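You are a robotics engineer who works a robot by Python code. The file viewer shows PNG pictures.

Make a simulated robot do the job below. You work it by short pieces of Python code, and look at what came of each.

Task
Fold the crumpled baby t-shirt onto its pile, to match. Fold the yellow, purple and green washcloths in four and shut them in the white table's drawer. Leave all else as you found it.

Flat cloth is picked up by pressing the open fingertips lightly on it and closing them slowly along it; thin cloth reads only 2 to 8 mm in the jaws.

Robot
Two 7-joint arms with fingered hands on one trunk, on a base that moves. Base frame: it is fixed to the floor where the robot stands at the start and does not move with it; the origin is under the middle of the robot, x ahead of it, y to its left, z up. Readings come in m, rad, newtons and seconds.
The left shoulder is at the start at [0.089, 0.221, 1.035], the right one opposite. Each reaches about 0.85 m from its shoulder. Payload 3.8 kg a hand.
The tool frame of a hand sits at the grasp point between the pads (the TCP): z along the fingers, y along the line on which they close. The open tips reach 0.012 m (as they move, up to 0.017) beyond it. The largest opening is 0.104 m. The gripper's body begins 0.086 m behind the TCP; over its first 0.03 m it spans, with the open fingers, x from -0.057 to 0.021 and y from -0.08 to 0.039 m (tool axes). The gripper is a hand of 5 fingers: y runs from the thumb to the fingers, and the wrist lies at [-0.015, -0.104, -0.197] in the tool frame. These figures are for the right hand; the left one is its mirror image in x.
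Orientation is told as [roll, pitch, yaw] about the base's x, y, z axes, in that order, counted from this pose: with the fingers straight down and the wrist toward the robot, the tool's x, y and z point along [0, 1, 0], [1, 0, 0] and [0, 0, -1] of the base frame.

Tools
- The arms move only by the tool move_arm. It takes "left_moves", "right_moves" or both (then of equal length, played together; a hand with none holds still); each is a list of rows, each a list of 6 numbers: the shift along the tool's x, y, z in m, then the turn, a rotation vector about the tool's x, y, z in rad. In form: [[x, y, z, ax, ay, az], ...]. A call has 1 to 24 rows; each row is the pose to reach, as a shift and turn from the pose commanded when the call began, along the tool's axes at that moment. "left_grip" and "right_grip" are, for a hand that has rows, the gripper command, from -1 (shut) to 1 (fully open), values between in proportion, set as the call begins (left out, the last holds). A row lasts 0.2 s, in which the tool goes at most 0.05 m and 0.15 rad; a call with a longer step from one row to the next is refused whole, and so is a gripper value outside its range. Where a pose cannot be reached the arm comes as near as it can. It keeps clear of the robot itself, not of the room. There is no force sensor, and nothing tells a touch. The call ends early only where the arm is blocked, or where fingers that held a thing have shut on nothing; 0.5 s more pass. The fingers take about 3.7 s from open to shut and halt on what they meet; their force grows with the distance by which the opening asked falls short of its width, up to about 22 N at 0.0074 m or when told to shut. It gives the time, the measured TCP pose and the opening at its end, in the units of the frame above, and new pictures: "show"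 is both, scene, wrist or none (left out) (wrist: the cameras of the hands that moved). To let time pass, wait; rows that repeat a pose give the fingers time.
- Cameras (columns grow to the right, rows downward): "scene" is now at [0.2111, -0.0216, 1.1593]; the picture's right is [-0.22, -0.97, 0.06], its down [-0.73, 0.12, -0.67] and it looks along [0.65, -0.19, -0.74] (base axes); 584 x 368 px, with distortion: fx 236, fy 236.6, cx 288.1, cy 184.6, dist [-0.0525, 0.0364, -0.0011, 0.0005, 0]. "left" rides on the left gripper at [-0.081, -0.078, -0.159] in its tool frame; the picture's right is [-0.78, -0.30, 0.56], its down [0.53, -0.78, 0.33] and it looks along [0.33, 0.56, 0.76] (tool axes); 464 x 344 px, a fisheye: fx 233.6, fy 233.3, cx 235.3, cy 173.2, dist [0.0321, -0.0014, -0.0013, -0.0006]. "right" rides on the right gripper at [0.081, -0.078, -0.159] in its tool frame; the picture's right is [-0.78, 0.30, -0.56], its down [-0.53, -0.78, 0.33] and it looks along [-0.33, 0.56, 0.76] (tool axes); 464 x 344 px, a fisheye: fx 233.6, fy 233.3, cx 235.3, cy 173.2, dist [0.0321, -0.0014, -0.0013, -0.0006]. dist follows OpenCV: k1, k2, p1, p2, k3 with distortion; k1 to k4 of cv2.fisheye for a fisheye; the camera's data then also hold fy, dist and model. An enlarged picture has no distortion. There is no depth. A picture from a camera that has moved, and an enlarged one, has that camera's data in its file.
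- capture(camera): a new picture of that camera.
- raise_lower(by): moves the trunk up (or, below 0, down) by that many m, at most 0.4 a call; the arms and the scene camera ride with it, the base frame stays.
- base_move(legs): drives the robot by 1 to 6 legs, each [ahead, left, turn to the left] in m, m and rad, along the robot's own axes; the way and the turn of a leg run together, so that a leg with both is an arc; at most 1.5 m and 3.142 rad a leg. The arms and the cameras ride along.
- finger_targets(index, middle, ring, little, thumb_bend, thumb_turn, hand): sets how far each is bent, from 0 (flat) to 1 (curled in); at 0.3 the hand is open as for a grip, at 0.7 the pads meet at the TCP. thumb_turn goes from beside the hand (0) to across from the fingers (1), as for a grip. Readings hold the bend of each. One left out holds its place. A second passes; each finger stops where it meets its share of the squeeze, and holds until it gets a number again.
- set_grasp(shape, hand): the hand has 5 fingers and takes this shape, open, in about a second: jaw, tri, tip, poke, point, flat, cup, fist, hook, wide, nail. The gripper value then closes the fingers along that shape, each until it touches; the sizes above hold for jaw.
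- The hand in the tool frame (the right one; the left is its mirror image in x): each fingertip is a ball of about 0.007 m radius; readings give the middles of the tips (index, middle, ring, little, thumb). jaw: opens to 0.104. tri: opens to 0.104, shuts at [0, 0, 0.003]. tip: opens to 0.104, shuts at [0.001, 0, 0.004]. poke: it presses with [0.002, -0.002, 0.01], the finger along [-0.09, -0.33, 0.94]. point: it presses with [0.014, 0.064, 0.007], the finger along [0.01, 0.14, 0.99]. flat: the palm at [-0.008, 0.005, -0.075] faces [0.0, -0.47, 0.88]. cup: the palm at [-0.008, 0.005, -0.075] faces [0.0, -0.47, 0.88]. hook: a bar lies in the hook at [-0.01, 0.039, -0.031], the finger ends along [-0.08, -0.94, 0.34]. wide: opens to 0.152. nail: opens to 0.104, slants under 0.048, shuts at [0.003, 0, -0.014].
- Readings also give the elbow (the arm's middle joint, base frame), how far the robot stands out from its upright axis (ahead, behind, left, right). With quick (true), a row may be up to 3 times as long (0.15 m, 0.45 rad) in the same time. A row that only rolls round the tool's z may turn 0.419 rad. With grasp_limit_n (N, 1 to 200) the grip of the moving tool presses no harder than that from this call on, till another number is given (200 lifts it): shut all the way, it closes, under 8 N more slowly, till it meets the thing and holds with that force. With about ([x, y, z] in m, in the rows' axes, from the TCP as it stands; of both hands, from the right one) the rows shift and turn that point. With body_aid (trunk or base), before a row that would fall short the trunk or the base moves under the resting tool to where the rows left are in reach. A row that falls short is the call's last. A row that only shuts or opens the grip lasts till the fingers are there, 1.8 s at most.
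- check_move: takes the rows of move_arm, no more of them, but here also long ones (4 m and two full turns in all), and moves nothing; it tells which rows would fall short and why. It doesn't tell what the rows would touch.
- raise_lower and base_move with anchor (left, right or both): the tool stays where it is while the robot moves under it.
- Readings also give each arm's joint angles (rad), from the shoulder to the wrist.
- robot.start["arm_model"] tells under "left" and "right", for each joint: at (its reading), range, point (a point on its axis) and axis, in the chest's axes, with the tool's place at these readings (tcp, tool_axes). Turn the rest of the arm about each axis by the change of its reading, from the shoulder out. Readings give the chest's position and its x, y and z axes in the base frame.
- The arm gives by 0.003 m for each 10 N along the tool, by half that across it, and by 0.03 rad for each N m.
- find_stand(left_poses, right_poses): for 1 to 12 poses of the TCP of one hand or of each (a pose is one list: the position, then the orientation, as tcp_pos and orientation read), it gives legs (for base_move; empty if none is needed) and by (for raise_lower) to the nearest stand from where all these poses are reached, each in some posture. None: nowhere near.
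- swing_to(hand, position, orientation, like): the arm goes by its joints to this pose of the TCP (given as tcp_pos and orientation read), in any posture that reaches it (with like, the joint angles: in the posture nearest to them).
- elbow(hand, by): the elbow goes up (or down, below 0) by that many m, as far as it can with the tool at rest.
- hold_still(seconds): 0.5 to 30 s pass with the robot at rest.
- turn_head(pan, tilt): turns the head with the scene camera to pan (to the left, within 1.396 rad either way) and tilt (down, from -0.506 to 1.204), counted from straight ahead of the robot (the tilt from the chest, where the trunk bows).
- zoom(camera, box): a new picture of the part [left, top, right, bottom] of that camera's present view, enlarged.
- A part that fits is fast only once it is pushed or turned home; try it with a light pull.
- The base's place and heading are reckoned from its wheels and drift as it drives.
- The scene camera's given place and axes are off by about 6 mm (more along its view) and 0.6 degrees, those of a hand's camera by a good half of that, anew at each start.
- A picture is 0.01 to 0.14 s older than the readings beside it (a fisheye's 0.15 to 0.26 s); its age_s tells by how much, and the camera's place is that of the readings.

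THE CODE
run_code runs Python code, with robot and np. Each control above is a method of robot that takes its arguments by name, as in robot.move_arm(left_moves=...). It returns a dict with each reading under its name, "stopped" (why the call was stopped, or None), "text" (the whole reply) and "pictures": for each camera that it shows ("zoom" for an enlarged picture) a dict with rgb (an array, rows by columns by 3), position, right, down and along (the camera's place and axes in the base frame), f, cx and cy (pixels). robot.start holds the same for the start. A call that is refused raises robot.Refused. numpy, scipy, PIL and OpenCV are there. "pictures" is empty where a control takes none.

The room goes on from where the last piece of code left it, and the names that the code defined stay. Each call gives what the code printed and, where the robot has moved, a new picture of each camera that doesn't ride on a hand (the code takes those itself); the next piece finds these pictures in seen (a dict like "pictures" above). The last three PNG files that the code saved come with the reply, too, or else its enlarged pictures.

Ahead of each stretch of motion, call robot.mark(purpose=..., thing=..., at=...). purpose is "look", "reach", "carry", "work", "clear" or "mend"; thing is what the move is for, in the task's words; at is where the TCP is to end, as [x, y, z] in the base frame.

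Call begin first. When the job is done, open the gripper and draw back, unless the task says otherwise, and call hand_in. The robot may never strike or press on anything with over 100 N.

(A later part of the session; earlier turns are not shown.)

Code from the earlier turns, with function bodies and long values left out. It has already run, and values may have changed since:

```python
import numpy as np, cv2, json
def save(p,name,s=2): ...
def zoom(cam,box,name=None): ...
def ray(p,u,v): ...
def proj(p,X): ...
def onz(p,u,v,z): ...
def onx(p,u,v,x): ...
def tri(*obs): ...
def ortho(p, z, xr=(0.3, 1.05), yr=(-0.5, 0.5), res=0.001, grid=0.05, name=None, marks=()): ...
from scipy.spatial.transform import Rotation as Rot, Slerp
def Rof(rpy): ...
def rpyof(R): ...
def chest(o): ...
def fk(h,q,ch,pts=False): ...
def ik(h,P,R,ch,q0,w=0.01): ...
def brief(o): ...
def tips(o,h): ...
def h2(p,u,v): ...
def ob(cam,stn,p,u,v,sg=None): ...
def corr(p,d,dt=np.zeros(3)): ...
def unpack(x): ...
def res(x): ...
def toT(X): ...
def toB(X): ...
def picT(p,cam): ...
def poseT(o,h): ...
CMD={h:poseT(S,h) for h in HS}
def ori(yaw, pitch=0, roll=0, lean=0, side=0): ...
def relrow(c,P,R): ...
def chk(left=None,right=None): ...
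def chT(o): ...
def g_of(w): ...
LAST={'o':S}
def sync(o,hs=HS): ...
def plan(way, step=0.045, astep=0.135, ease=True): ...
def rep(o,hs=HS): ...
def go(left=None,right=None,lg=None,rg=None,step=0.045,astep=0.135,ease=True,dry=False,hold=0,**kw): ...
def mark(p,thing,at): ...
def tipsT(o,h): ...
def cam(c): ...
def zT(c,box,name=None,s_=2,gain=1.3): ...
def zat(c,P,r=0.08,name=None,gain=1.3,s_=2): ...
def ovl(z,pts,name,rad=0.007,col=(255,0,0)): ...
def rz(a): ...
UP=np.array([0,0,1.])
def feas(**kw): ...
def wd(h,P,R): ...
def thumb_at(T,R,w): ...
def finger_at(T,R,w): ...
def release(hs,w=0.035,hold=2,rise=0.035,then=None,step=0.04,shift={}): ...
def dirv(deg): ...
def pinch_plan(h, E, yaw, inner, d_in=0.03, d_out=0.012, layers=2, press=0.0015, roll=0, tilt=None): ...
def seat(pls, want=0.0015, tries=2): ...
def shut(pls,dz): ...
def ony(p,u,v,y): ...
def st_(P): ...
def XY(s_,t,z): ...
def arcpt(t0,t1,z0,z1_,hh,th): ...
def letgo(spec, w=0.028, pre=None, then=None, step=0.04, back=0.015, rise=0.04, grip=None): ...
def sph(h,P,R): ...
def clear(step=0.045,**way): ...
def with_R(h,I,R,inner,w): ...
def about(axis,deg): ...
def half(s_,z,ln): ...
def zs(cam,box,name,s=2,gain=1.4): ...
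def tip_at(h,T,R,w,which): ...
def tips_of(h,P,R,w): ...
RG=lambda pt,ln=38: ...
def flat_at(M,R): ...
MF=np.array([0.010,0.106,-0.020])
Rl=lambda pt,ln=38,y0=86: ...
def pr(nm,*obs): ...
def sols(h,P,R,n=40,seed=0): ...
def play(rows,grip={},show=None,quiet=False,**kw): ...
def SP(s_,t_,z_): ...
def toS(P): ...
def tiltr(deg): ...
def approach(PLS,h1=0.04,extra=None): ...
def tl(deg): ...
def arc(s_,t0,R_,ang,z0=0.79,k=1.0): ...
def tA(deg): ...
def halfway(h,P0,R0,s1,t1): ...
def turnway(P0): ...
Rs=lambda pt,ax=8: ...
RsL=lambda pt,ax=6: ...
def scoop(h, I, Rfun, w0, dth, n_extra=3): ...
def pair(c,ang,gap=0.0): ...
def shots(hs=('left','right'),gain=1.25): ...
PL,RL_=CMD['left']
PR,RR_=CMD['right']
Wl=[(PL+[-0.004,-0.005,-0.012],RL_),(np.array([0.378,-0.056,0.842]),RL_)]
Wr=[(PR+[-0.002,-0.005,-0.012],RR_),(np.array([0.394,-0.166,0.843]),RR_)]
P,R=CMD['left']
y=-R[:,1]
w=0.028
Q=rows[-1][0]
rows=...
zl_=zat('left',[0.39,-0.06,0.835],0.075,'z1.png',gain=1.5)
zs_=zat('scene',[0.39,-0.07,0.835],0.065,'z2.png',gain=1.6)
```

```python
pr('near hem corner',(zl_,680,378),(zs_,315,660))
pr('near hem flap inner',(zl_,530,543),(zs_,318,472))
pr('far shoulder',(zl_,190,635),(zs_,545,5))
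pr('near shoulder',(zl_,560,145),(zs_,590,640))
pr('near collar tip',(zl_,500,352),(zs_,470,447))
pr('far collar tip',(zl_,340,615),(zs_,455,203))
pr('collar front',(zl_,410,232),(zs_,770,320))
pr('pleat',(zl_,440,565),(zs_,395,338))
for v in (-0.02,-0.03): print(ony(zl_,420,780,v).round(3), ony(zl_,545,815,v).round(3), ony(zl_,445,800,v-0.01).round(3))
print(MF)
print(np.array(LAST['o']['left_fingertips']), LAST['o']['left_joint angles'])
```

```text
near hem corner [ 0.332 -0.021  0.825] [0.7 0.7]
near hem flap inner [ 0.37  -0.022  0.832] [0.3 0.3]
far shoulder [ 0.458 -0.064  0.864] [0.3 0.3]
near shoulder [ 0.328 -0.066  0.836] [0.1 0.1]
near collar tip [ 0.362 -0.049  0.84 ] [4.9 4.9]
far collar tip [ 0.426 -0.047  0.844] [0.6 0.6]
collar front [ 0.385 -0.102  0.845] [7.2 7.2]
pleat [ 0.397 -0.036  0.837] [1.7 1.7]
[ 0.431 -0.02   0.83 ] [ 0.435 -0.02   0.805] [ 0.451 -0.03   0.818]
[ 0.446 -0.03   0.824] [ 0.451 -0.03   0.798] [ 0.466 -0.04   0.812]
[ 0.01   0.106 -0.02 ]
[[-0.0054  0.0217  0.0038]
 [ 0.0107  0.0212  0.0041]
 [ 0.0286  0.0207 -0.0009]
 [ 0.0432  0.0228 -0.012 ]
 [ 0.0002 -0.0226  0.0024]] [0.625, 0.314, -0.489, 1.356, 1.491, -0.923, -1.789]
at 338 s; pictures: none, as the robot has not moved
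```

```python
mark('work','baby t-shirt',[0.38,-0.01,0.86])
o=robot.set_grasp(shape='flat',hand='left'); LAST['o']=o
Tf=np.array(o['left_fingertips']); print(Tf)
Rf=ori(-52,pitch=-19)
P1,_=flat_at([0.432,-0.098,0.840],Rf); print((P1+Tf@Rf.T).round(3), wd('left',P1,Rf))
way=[flat_at([0.39,-0.088,0.905],Slerp([0,1],Rot.from_matrix([CMD['left'][1],Rf]))(0.65).as_matrix()),flat_at([0.430,-0.098,0.878],Rf),flat_at([0.432,-0.098,0.852],Rf)]
print(feas(left=way+[flat_at([0.445,-0.03,0.84],Rf)])); clear(left=way)
print(tipsT(o,'right').round(3))
```

```text
[[-0.012   0.0922 -0.021 ]
 [ 0.0097  0.0999 -0.0132]
 [ 0.0317  0.0893 -0.0161]
 [ 0.0537  0.0712 -0.0309]
 [-0.0456  0.054  -0.0467]]
[[ 0.406 -0.101  0.836]
 [ 0.43  -0.095  0.832]
 [ 0.44  -0.073  0.831]
 [ 0.444 -0.042  0.839]
 [ 0.353 -0.087  0.848]] 0.581
True
hands 0.062 7 [1, 1] rail/cloths (0.016, 6, 2) table (0.026, 8, 7) rows 9
[[ 0.391 -0.158  0.838]
 [ 0.404 -0.163  0.848]
 [ 0.416 -0.17   0.861]
 [ 0.419 -0.173  0.881]
 [ 0.396 -0.175  0.839]]
at 338 s; pictures: scene
```

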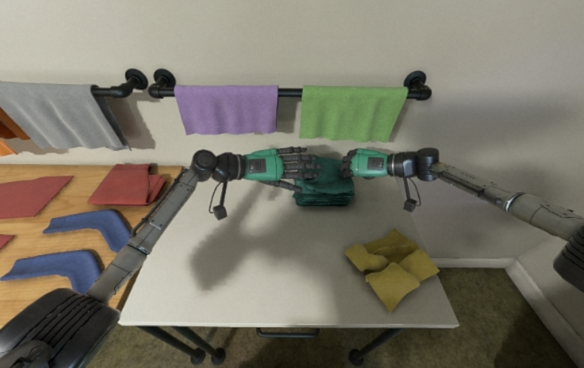

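```python
print({h:CMD[h][0].round(4) for h in CMD}, [w[0].round(3) for w in way])
r_=plan({'left':way},0.03,ease=False)
r_['left']+=[flat_at([0.432,-0.098,0.845],Rf),flat_at([0.432,-0.097,0.841],Rf)]
o=play(r_)
print(tipsT(o,'left').round(3)); print(np.array(o['left_fingertips']))
shots()
zat('scene',[0.39,-0.1,0.85],0.13,'z1.png');
```

```text
{'left': array([0.3356, 0.0118, 0.886 ]), 'right': array([ 0.394, -0.166,  0.843])} [array([ 0.353, -0.007,  0.843]), array([ 0.364, -0.03 ,  0.825]), array([ 0.366, -0.03 ,  0.799])]
t 341.0 rows 10 q2 [[0.777, 0.098]]
  left T [ 0.3668 -0.0298  0.7876] rpy [ -0.1 -19.2 -52.1] err mm [ 0.4 -0.5  0. ] deg 0.3 open 0.096
[[ 0.408 -0.102  0.843]
 [ 0.433 -0.097  0.841]
 [ 0.445 -0.076  0.842]
 [ 0.446 -0.042  0.847]
 [ 0.358 -0.085  0.851]]
[[-0.0116  0.0956 -0.0256]
 [ 0.0111  0.1054 -0.0194]
 [ 0.0335  0.0979 -0.0234]
 [ 0.0554  0.0746 -0.0369]
 [-0.0413  0.0569 -0.0475]]
at 341 s; pictures: scene, left.png, right.png, z1.png
```

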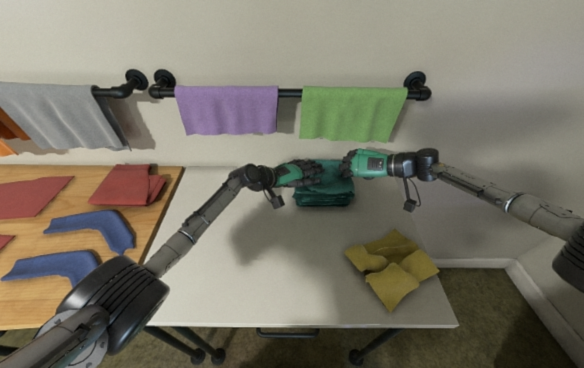

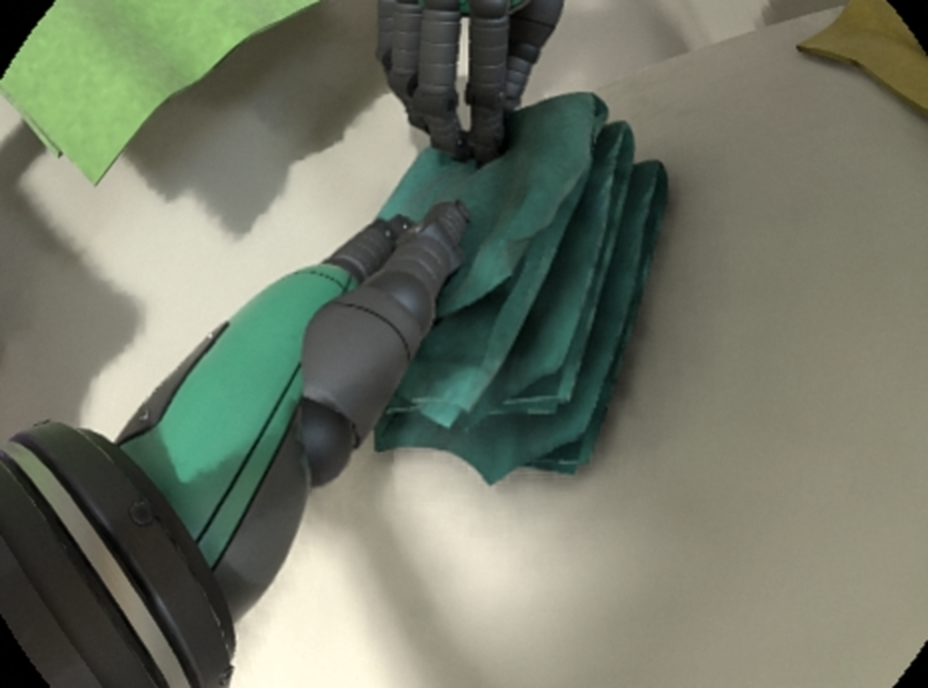

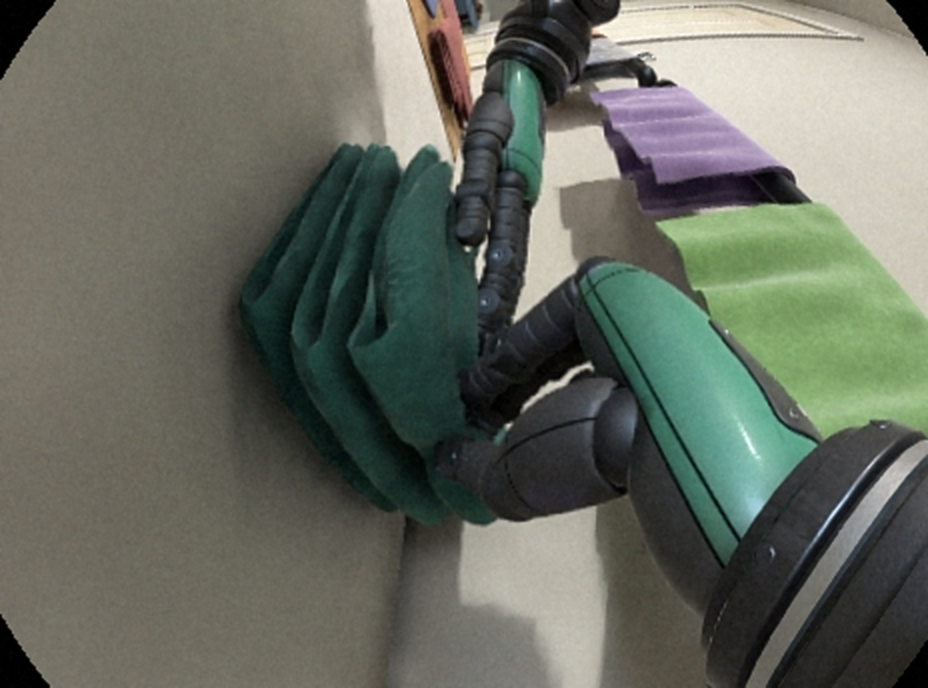

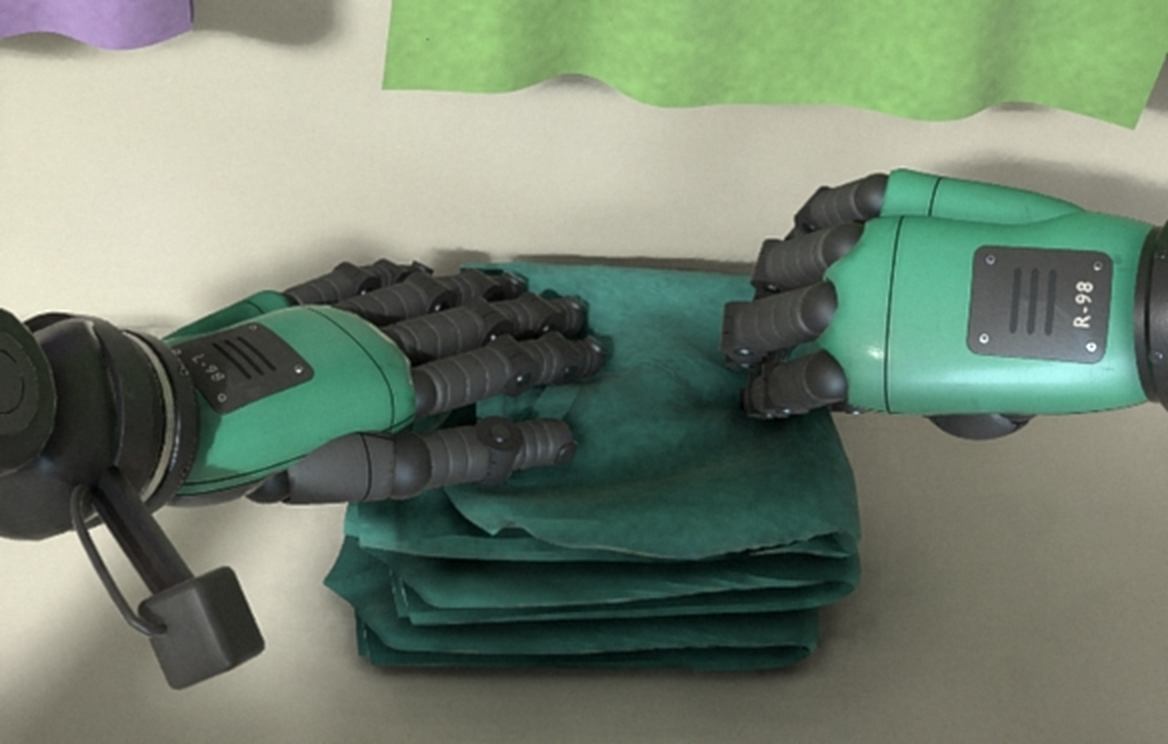

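```python
rows=[flat_at(m,Rf) for m in ([0.432,-0.095,0.837],[0.433,-0.088,0.8355],[0.435,-0.077,0.835],[0.437,-0.065,0.835],[0.440,-0.052,0.834],[0.443,-0.04,0.833],[0.445,-0.028,0.833],[0.444,-0.015,0.838],[0.43,0.0,0.855],[0.40,0.005,0.875])]
print([wd('left',*r) for r in rows])
t=chk(left=rows); print(t[:200])
assert t.startswith('every row')
o=play({'left':rows})
shots()
zs_=zat('scene',[0.39,-0.09,0.835],0.085,'z1.png',gain=1.5);
```

```text
[0.582, 0.583, 0.583, 0.583, 0.584, 0.586, 0.587, 0.583, 0.562, 0.526]
every row is in reach
left fingertips at the last pose, as now bent (base frame): [[0.851, 0.062, 0.876], [0.873, 0.074, 0.875], [0.879, 0.097, 0.876], [0.872, 0.13, 0.881], [0.798, 0.066, 0.884]]
t 343.5 rows 10 q2 [[0.611, 0.386]]
  left T [0.3339 0.0728 0.8217] rpy [  0.1 -19.  -52.1] err mm [-0.5  0.1  0.1] deg 0.1 open 0.0
at 344 s; pictures: scene, left.png, right.png, z1.png
```

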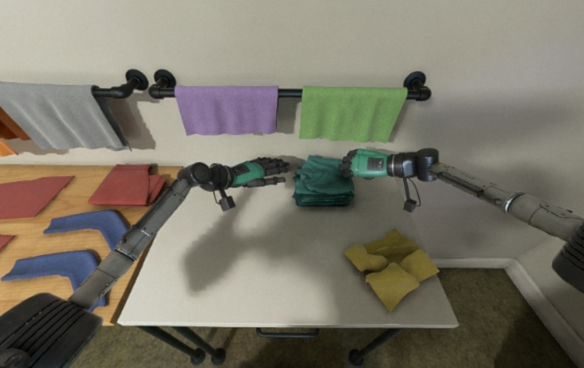

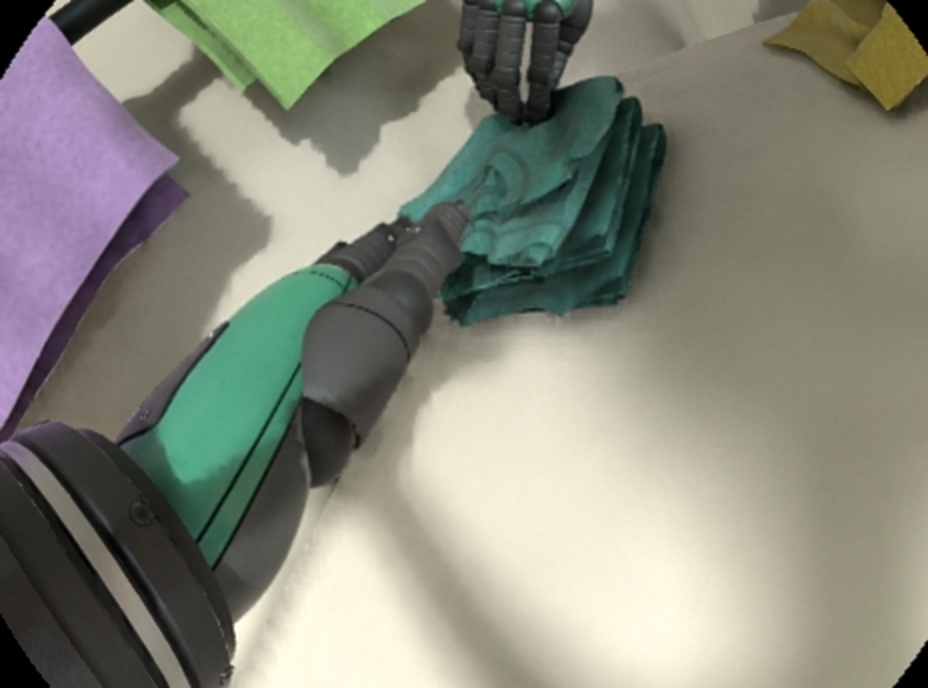

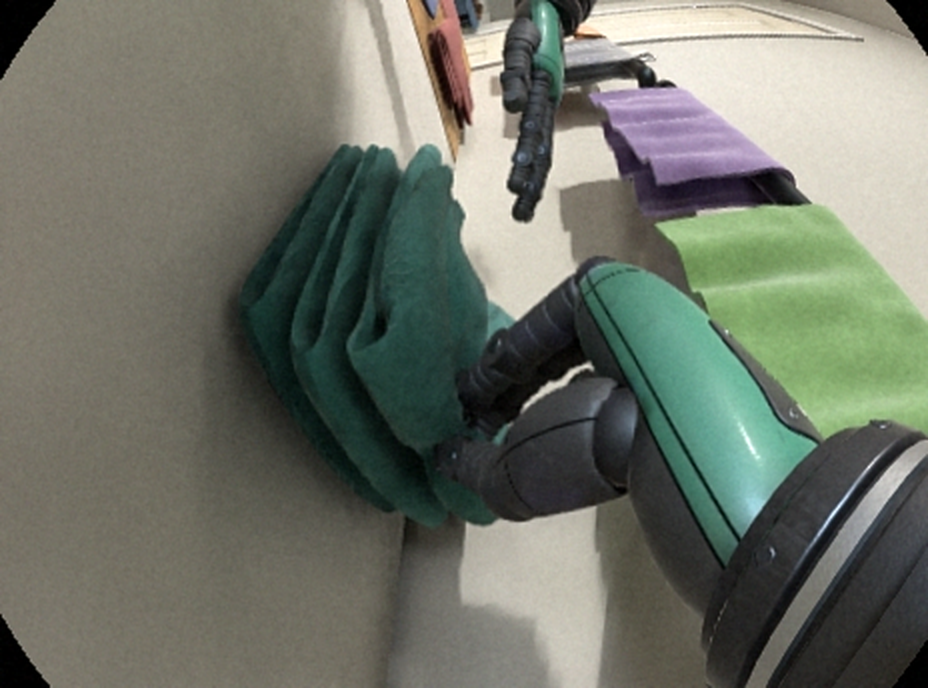

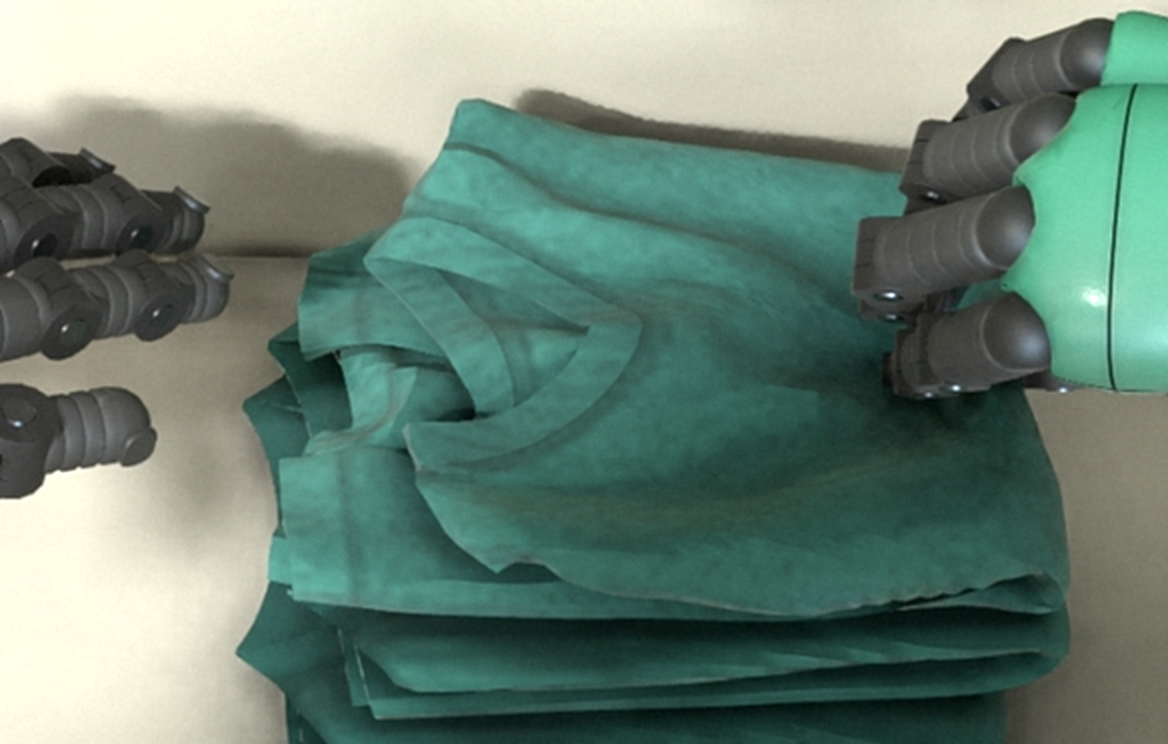

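```python
mark('clear','baby t-shirt',[0.31,-0.25,0.90])
P,R=CMD['right']; y=-R[:,1]; w=0.028
rows=[(P+y*min(w,0.0056*i)/2+UP*0.001*i,R) for i in range(1,6)]
Q=rows[-1][0]
rows+=[(Q+np.array([-0.003,-0.003,0.007]),R),(Q+np.array([-0.01,-0.01,0.021]),R),(Q+np.array([-0.028,-0.028,0.038]),R),(Q+np.array([-0.055,-0.055,0.05]),R),(Q+np.array([-0.075,-0.075,0.056]),R)]
t=chk(right=rows); assert t.startswith('every row'),t
o=play({'right':rows},{'right':w})
shots(('right',))
zs_=zat('scene',[0.39,-0.1,0.835],0.09,'z1.png',gain=1.5)
zl_=zat('left',[0.39,-0.1,0.825],0.11,'z2.png',gain=1.5)
```

```text
t 346.1 rows 10 q2 [[1.161, 1.087]]
  right T [ 0.3203 -0.2545  0.9003] rpy [-40.  -17.2  96.8] err mm [-0.3 -0.2  0.5] deg 0.1 open 0.0286
at 346 s; pictures: scene, right.png, z1.png, z2.png
```

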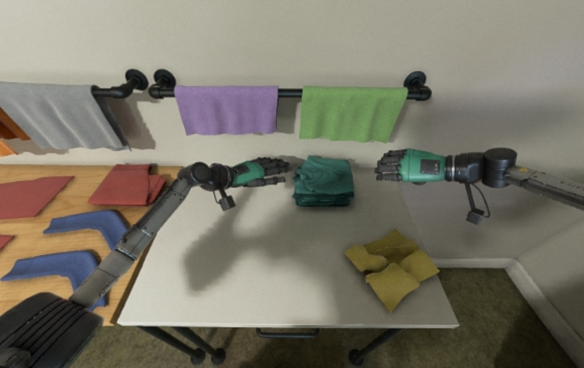

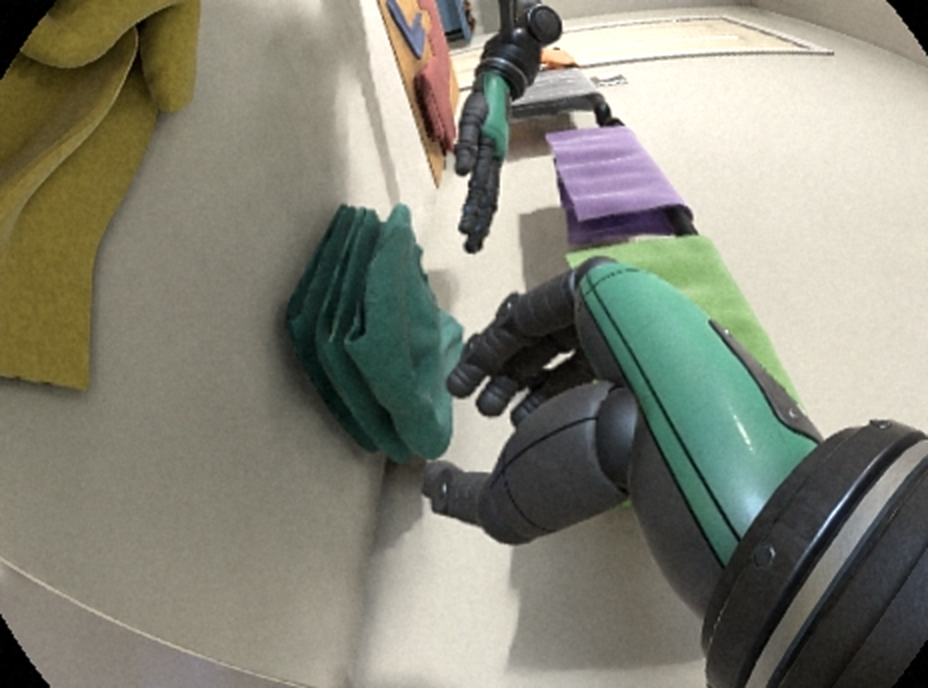

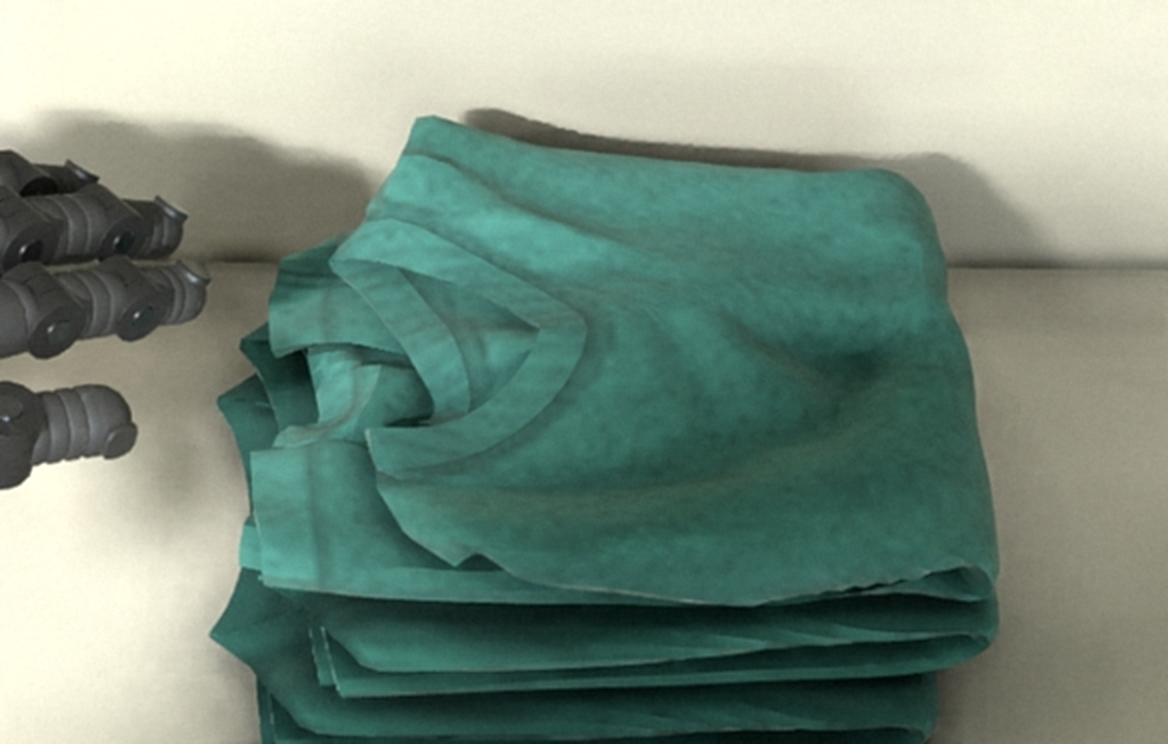

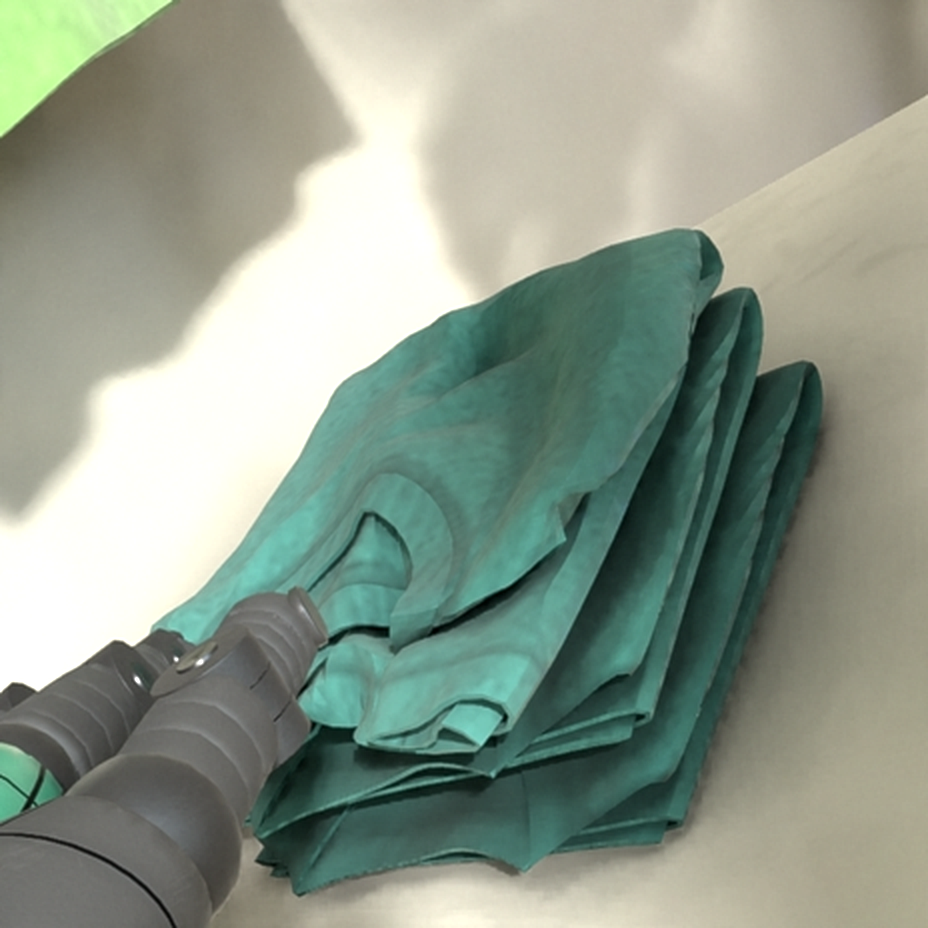

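```python
zr_=zat('right',[0.39,-0.12,0.825],0.10,'z3.png',gain=1.7)
pr('far shoulder',(zs_,420,118),(zl_,152,628))
pr('near fold top',(zs_,970,568),(zl_,697,232))
pr('near shoulder',(zs_,457,566),(zl_,565,542))
pr('near collar tip',(zs_,367,430),(zl_,395,650))
pr('collar front',(zs_,587,325),(zl_,385,475))
zy_=zat('scene',[0.13,-0.25,0.79],0.135,'z1.png',gain=1.5)
zyr_=zat('right',[0.17,-0.25,0.79],0.13,'z2.png',gain=1.5)
```

```text
far shoulder [ 0.463 -0.062  0.856] [0.7 0.7]
near fold top [ 0.327 -0.181  0.837] [0.6 0.6]
near shoulder [ 0.328 -0.064  0.834] [0.3 0.3]
near collar tip [ 0.372 -0.046  0.834] [1. 1.]
collar front [ 0.389 -0.098  0.852] [1.6 1.6]
at 346 s; pictures: z3.png, z1.png, z2.png
```

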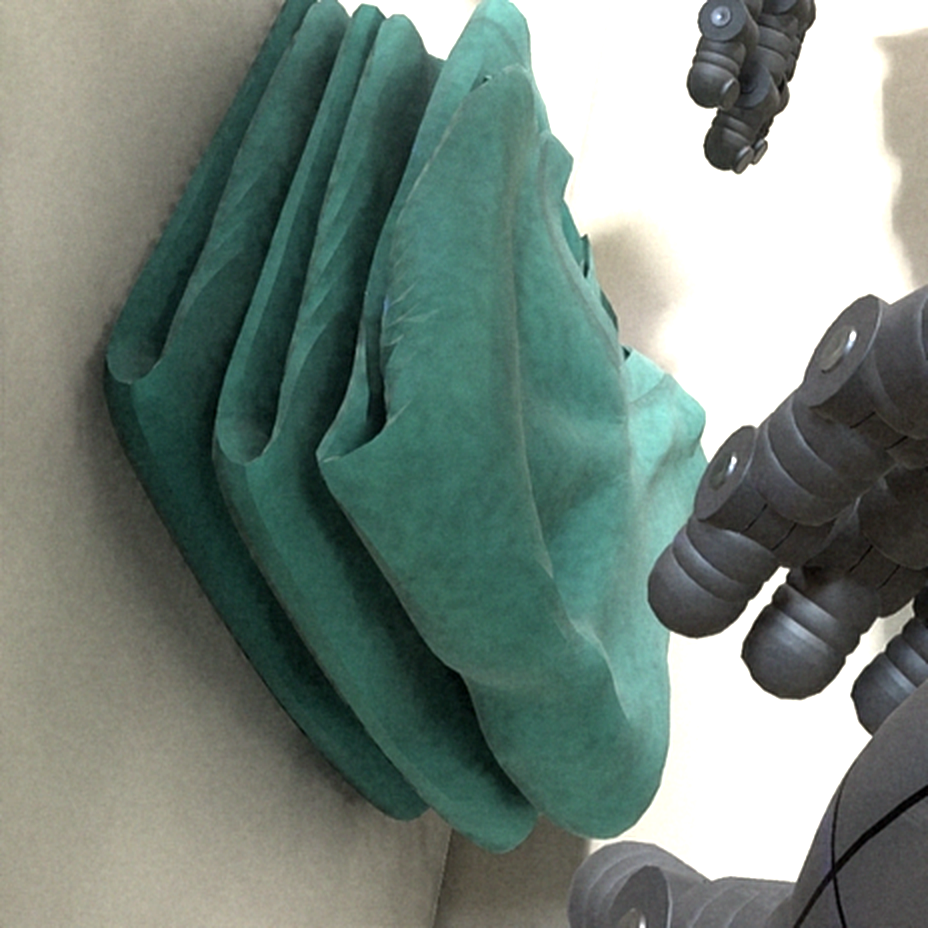

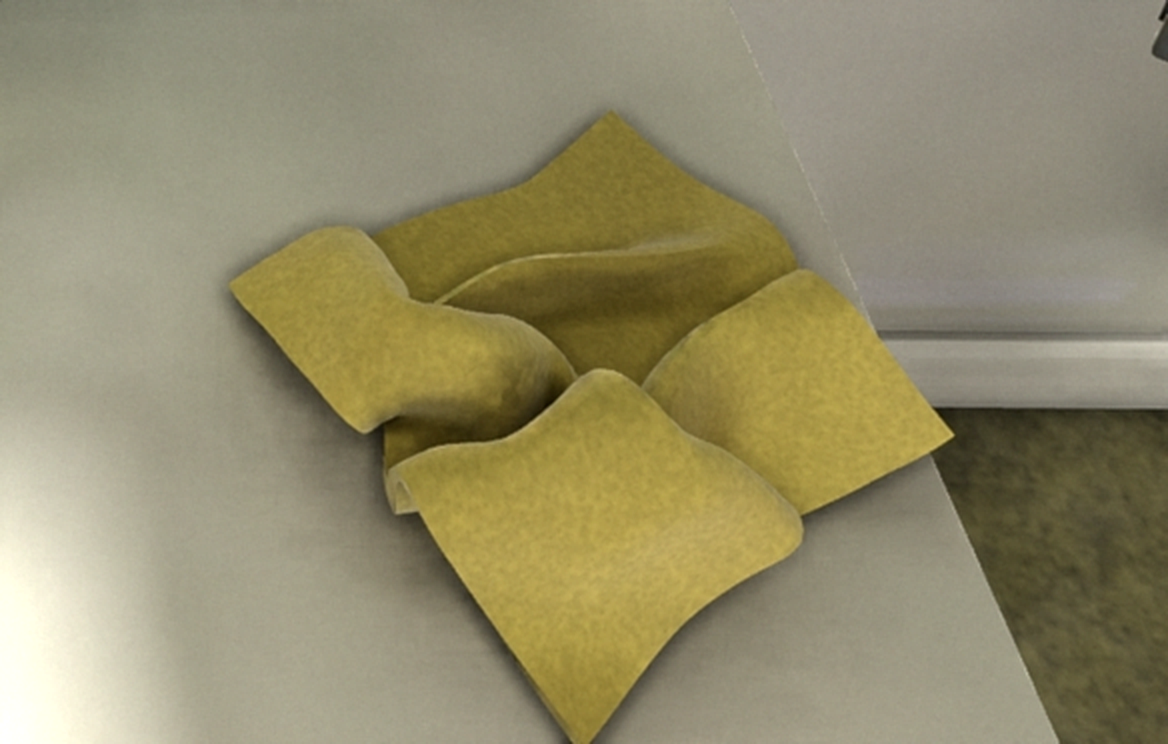

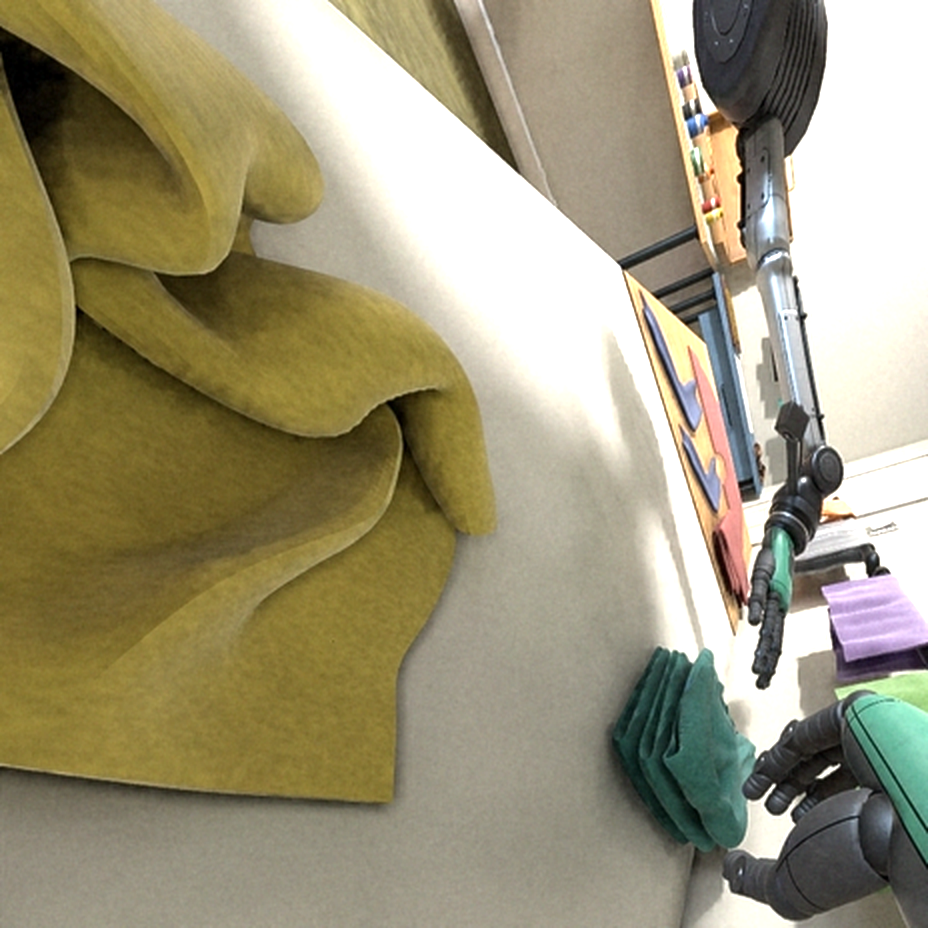

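```python
pr('far corner',(zy_,612,110),(zyr_,392,801))
pr('far edge bend',(zy_,520,185),(zyr_,400,670))
pr('left lobe hump',(zy_,345,227),(zyr_,490,520))
pr('left ridge',(zy_,410,298),(zyr_,400,396))
for nm,uv,z in [('left corner',(230,287),0.786),('left corner hi',(230,287),0.795),('left lobe near',(365,432),0.80),('near corner',(583,752),0.786),('right corner',(955,435),0.80)]:
    print(nm,onz(zy_,uv[0],uv[1],z).round(3))
ortho(zy_,0.786,xr=(0.0,0.28),yr=(-0.38,-0.10),res=0.0003,grid=0.02,name='o.png')
zp_=zat('left',[0.415,0.06,1.0],0.09,'z2.png',gain=1.1)
zsr_=zat('scene',[0.41,0.0,1.02],0.2,'z3.png',gain=1.1)
```

```text
far corner [ 0.234 -0.291  0.79 ] [0.7 0.7]
far edge bend [ 0.204 -0.25   0.787] [1.1 1.1]
left lobe hump [ 0.173 -0.176  0.808] [0.5 0.5]
left ridge [ 0.138 -0.19   0.817] [4.9 4.9]
left corner [ 0.163 -0.14   0.786]
left corner hi [ 0.158 -0.137  0.795]
left lobe near [ 0.107 -0.17   0.8  ]
near corner [ 0.02  -0.217  0.786]
right corner [ 0.107 -0.356  0.8  ]
at 346 s; pictures: o.png, z2.png, z3.png
```

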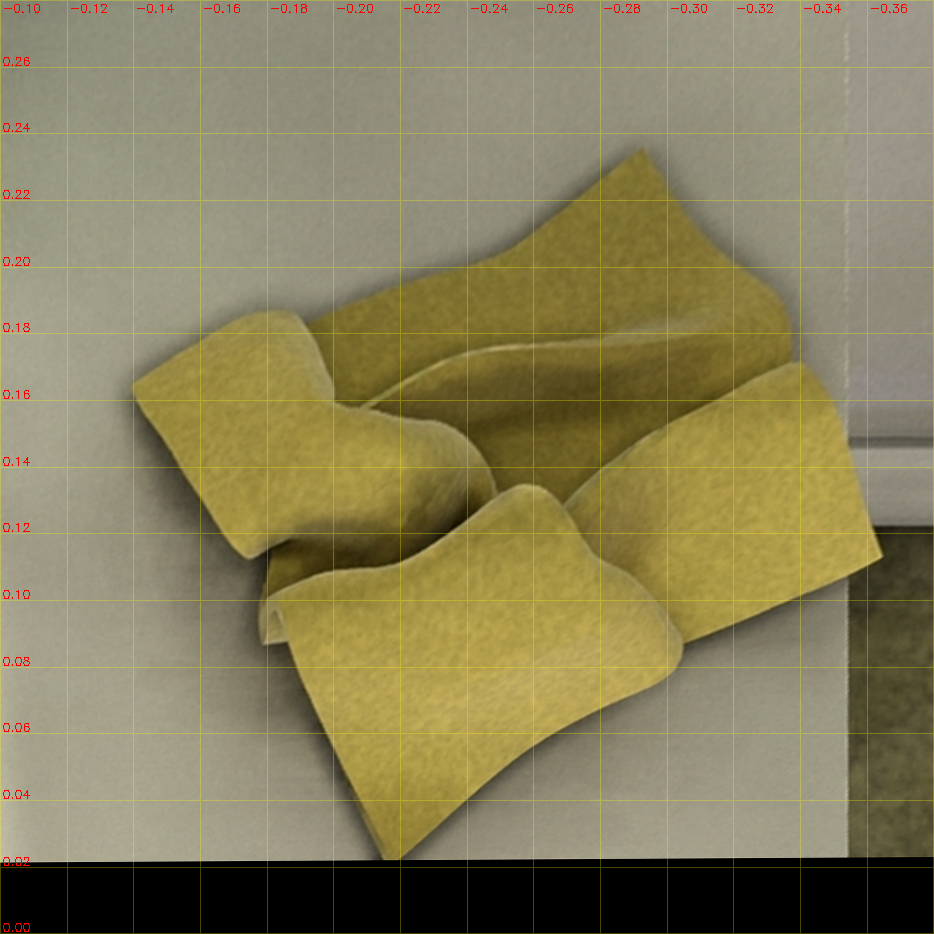

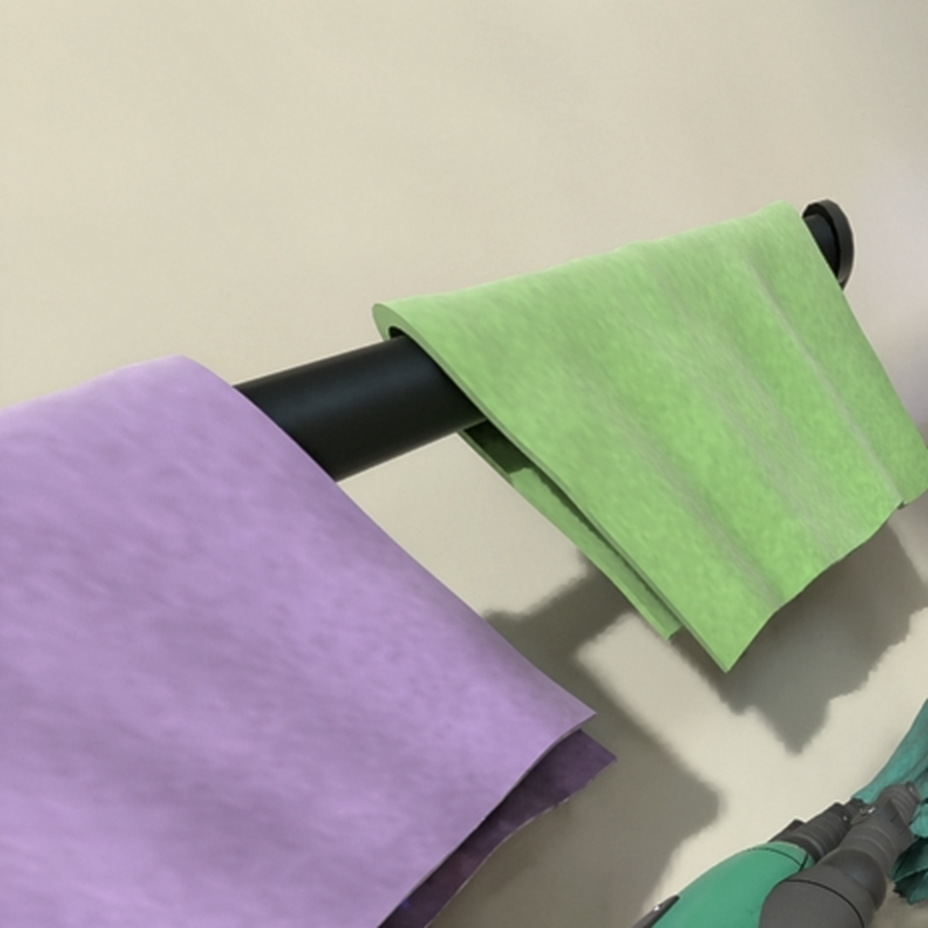

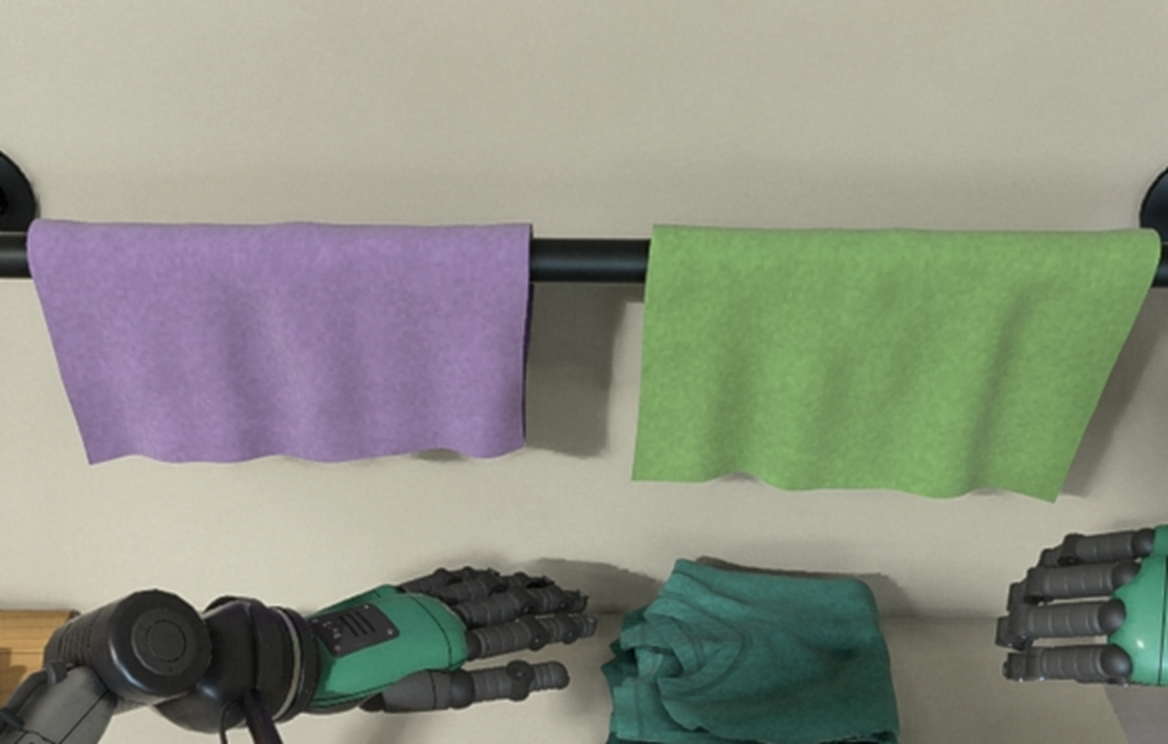

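```python
pr('purple front RB',(zp_,596,714),(zsr_,523,447))
pr('purple back RB',(zp_,616,759),(zsr_,529,433))
pr('green front LB',(zp_,728,671),(zsr_,633,480))
pr('green top L',(zp_,374,308),(zsr_,653,225))
pr('purple top R',(zp_,185,357),(zsr_,531,224))
for v in (-0.025,-0.03,-0.035): print('green back LB',ony(zp_,670,638,v).round(3))
zq_=zat('right',[0.415,0.08,1.02],0.13,'z1.png',gain=1.0)
zq2_=zat('left',[0.415,0.2,1.0],0.09,'z2.png',gain=1.0)
print([c['position'].round(3) for c in (zq_,zp_,zsr_)])
```

```text
purple front RB [0.408 0.036 0.98 ] [0. 0.]
purple back RB [0.441 0.034 0.968] [0.1 0.1]
green front LB [ 0.408 -0.026  0.959] [0.4 0.4]
green top L [ 0.418 -0.032  1.099] [1. 1.]
purple top R [0.418 0.027 1.099] [1.4 1.4]
green back LB [ 0.423 -0.025  0.985]
green back LB [ 0.431 -0.03   0.986]
green back LB [ 0.438 -0.035  0.988]
[array([ 0.172, -0.368,  0.942]), array([0.194, 0.122, 0.944]), array([-0.127,  0.003,  1.333])]
at 346 s; pictures: z1.png, z2.png
```

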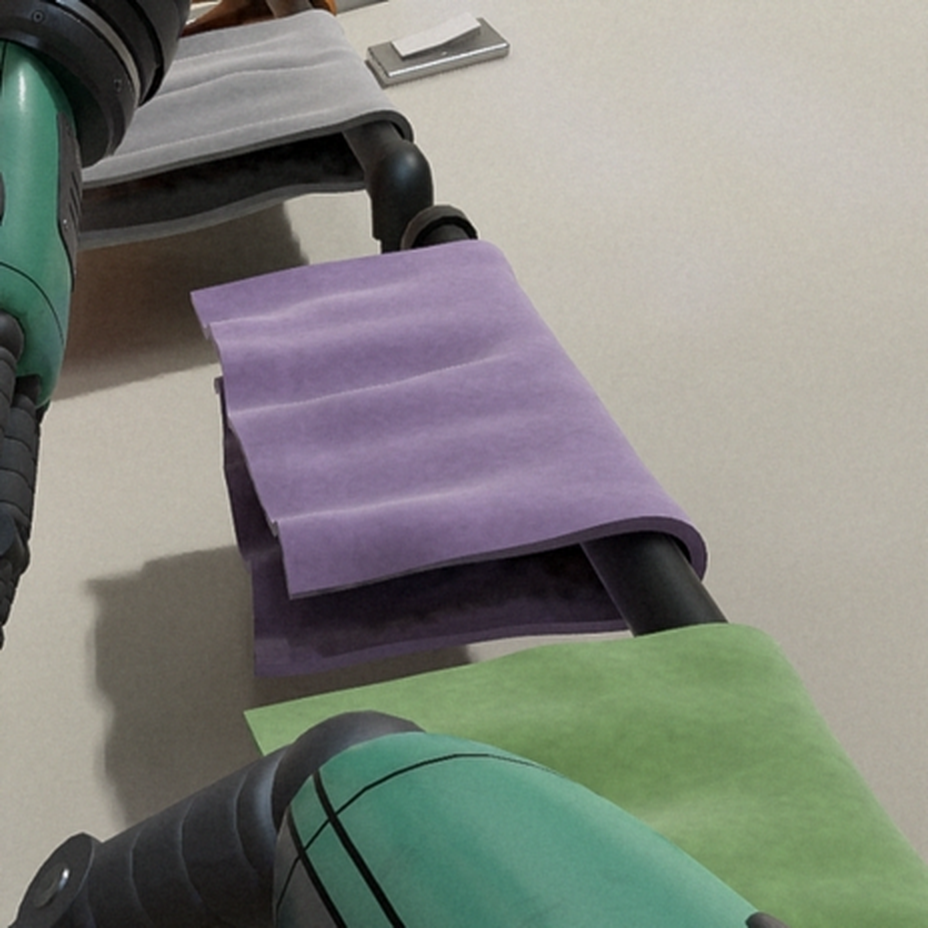

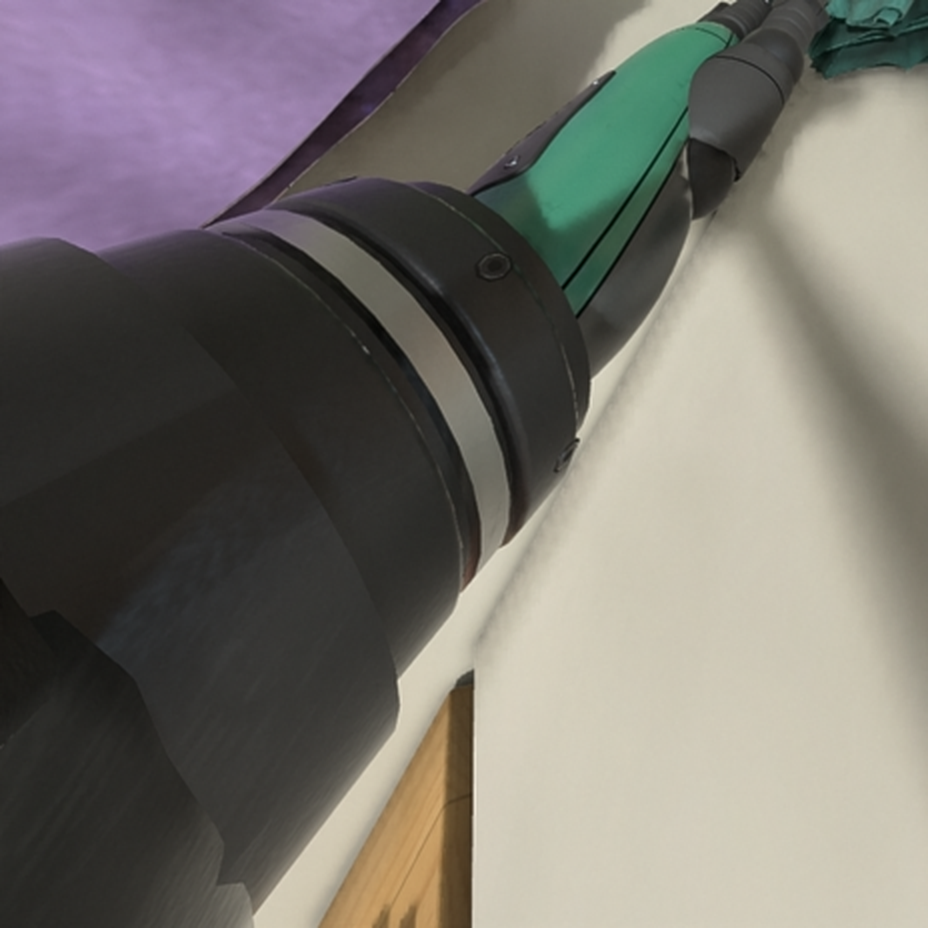

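```python
pr('purple front LB',(zq_,191,293),(zsr_,90,464))
pr('purple front RB',(zq_,289,598),(zsr_,523,447),(zp_,596,714))
pr('purple back RB',(zq_,256,677),(zp_,616,759))
pr('green front LB',(zq_,245,712),(zp_,728,671),(zsr_,633,480))
for v in (0.27,0.28): print('purple back LB',ony(zq_,216,380,v).round(3))
print('green front RB',onx(zsr_,1055,502,0.405).round(3),onx(zsr_,1055,502,0.395).round(3))
print('tops',onx(zsr_,30,240,0.41).round(3),onx(zsr_,531,235,0.41).round(3),onx(zsr_,652,235,0.41).round(3),onx(zsr_,1160,245,0.41).round(3))
# rail: tangent planes from the three cameras, in the u-z plane
def tang(p,uvs,v0):
    out=[]
    for uv in uvs:
        a=p['position']; b=ony(p,uv[0],uv[1],v0) if abs(p['position'][1]-v0)>0.05 else onx(p,uv[0],uv[1],0.41)
        d=(b-a)[[0,2]]; d/=np.linalg.norm(d); out.append((a[[0,2]],np.array([-d[1],d[0]])))
    return out
L=tang(zsr_,[(590,238),(590,282)],0.0)+tang(zp_,[(320,357),(410,447)],0.0)+tang(zq_,[(712,602),(610,595)],0.0)
sg=[-1,1,-1,1,-1,1]
A=np.array([[n[0],n[1],-s] for (a,n),s in zip(L,sg)]); b=np.array([n@a for a,n in L])
x=np.linalg.lstsq(A,b,rcond=None)[0]; print('rail u,z,r',x.round(4),(A@x-b).round(4))
```

```text
purple front LB [0.392 0.272 0.976] [1.6 1.6]
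purple front RB [0.405 0.036 0.981] [1.3 1.5 1.5]
purple back RB [0.429 0.038 0.968] [1. 1.]
green front LB [ 0.403 -0.024  0.96 ] [2.  2.3 2.6]
purple back LB [0.427 0.27  0.981]
purple back LB [0.431 0.28  0.981]
green front RB [ 0.405 -0.268  0.947] [ 0.395 -0.263  0.954]
tops [0.41  0.27  1.093] [0.41  0.028 1.097] [ 0.41  -0.03   1.098] [ 0.41  -0.275  1.095]
rail u,z,r [0.4186 1.0814 0.0102] [ 0.0001 -0.      0.001   0.0013 -0.0011 -0.0012]
at 346 s; pictures: none, as the robot has not moved
```

```python
zyl_=zT('left',[384,0,464,70],'z1.png',2,1.5)
zy2_=zat('scene',[0.14,-0.17,0.795],0.05,'z2.png',gain=1.6)
zy3_=zat('scene',[0.07,-0.28,0.795],0.08,'z3.png',gain=1.6)
am=robot.start['arm_model']['left']; print([j['range'] for j in am['joints']] if 'joints' in am else am)
print(LAST['o']['left_joint angles'],LAST['o']['right_joint angles'])
```

```text
{'at': [0.96831, 0.86743, -0.45239, 2.10766, 0.7772, -1.64881, 0.68836], 'range': [[-1.15192, 2.96706], [-0.40143, 2.56563], [-2.56563, 2.56563], [0.03491, 2.51327], [-2.86234, 2.86234], [-2.00713, 2.00713], [-3.00197, 3.00197]], 'point': [[0.0396, 0.1521, 0.0002], [0.0396, 0.2211, 0.0002], [0.0863, 0.2879, -0.0319], [0.2185, 0.4354, -0.0905], [0.286, 0.3841, -0.0219], [0.3755, 0.2429, 0.1257], [0.4196, 0.2432, 0.0928]], 'axis': [[0.0, -1.0, 0.0], [0.5665, 0.0, 0.8241], [-0.533, -0.7626, 0.3664], [0.3176, -0.5817, -0.7488], [-0.4012, 0.6331, -0.662], [-0.3761, -0.7729, -0.5111], [-0.8014, -0.0056, 0.5981]], 'slides': [False, False, False, False, False, False, False], 'tcp': [0.5311, 0.2291, -0.0344], 'tool_axes': [[-0.005, 1.0, 0.0025], [0.96, 0.0041, 0.2801], [0.2801, 0.0039, -0.96]]}
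[0.613, 0.384, -0.529, 1.323, 1.176, -0.833, -0.763] [1.161, 1.087, -1.405, 1.346, -0.442, 0.777, 0.798]
at 346 s; pictures: z1.png, z2.png, z3.png
```

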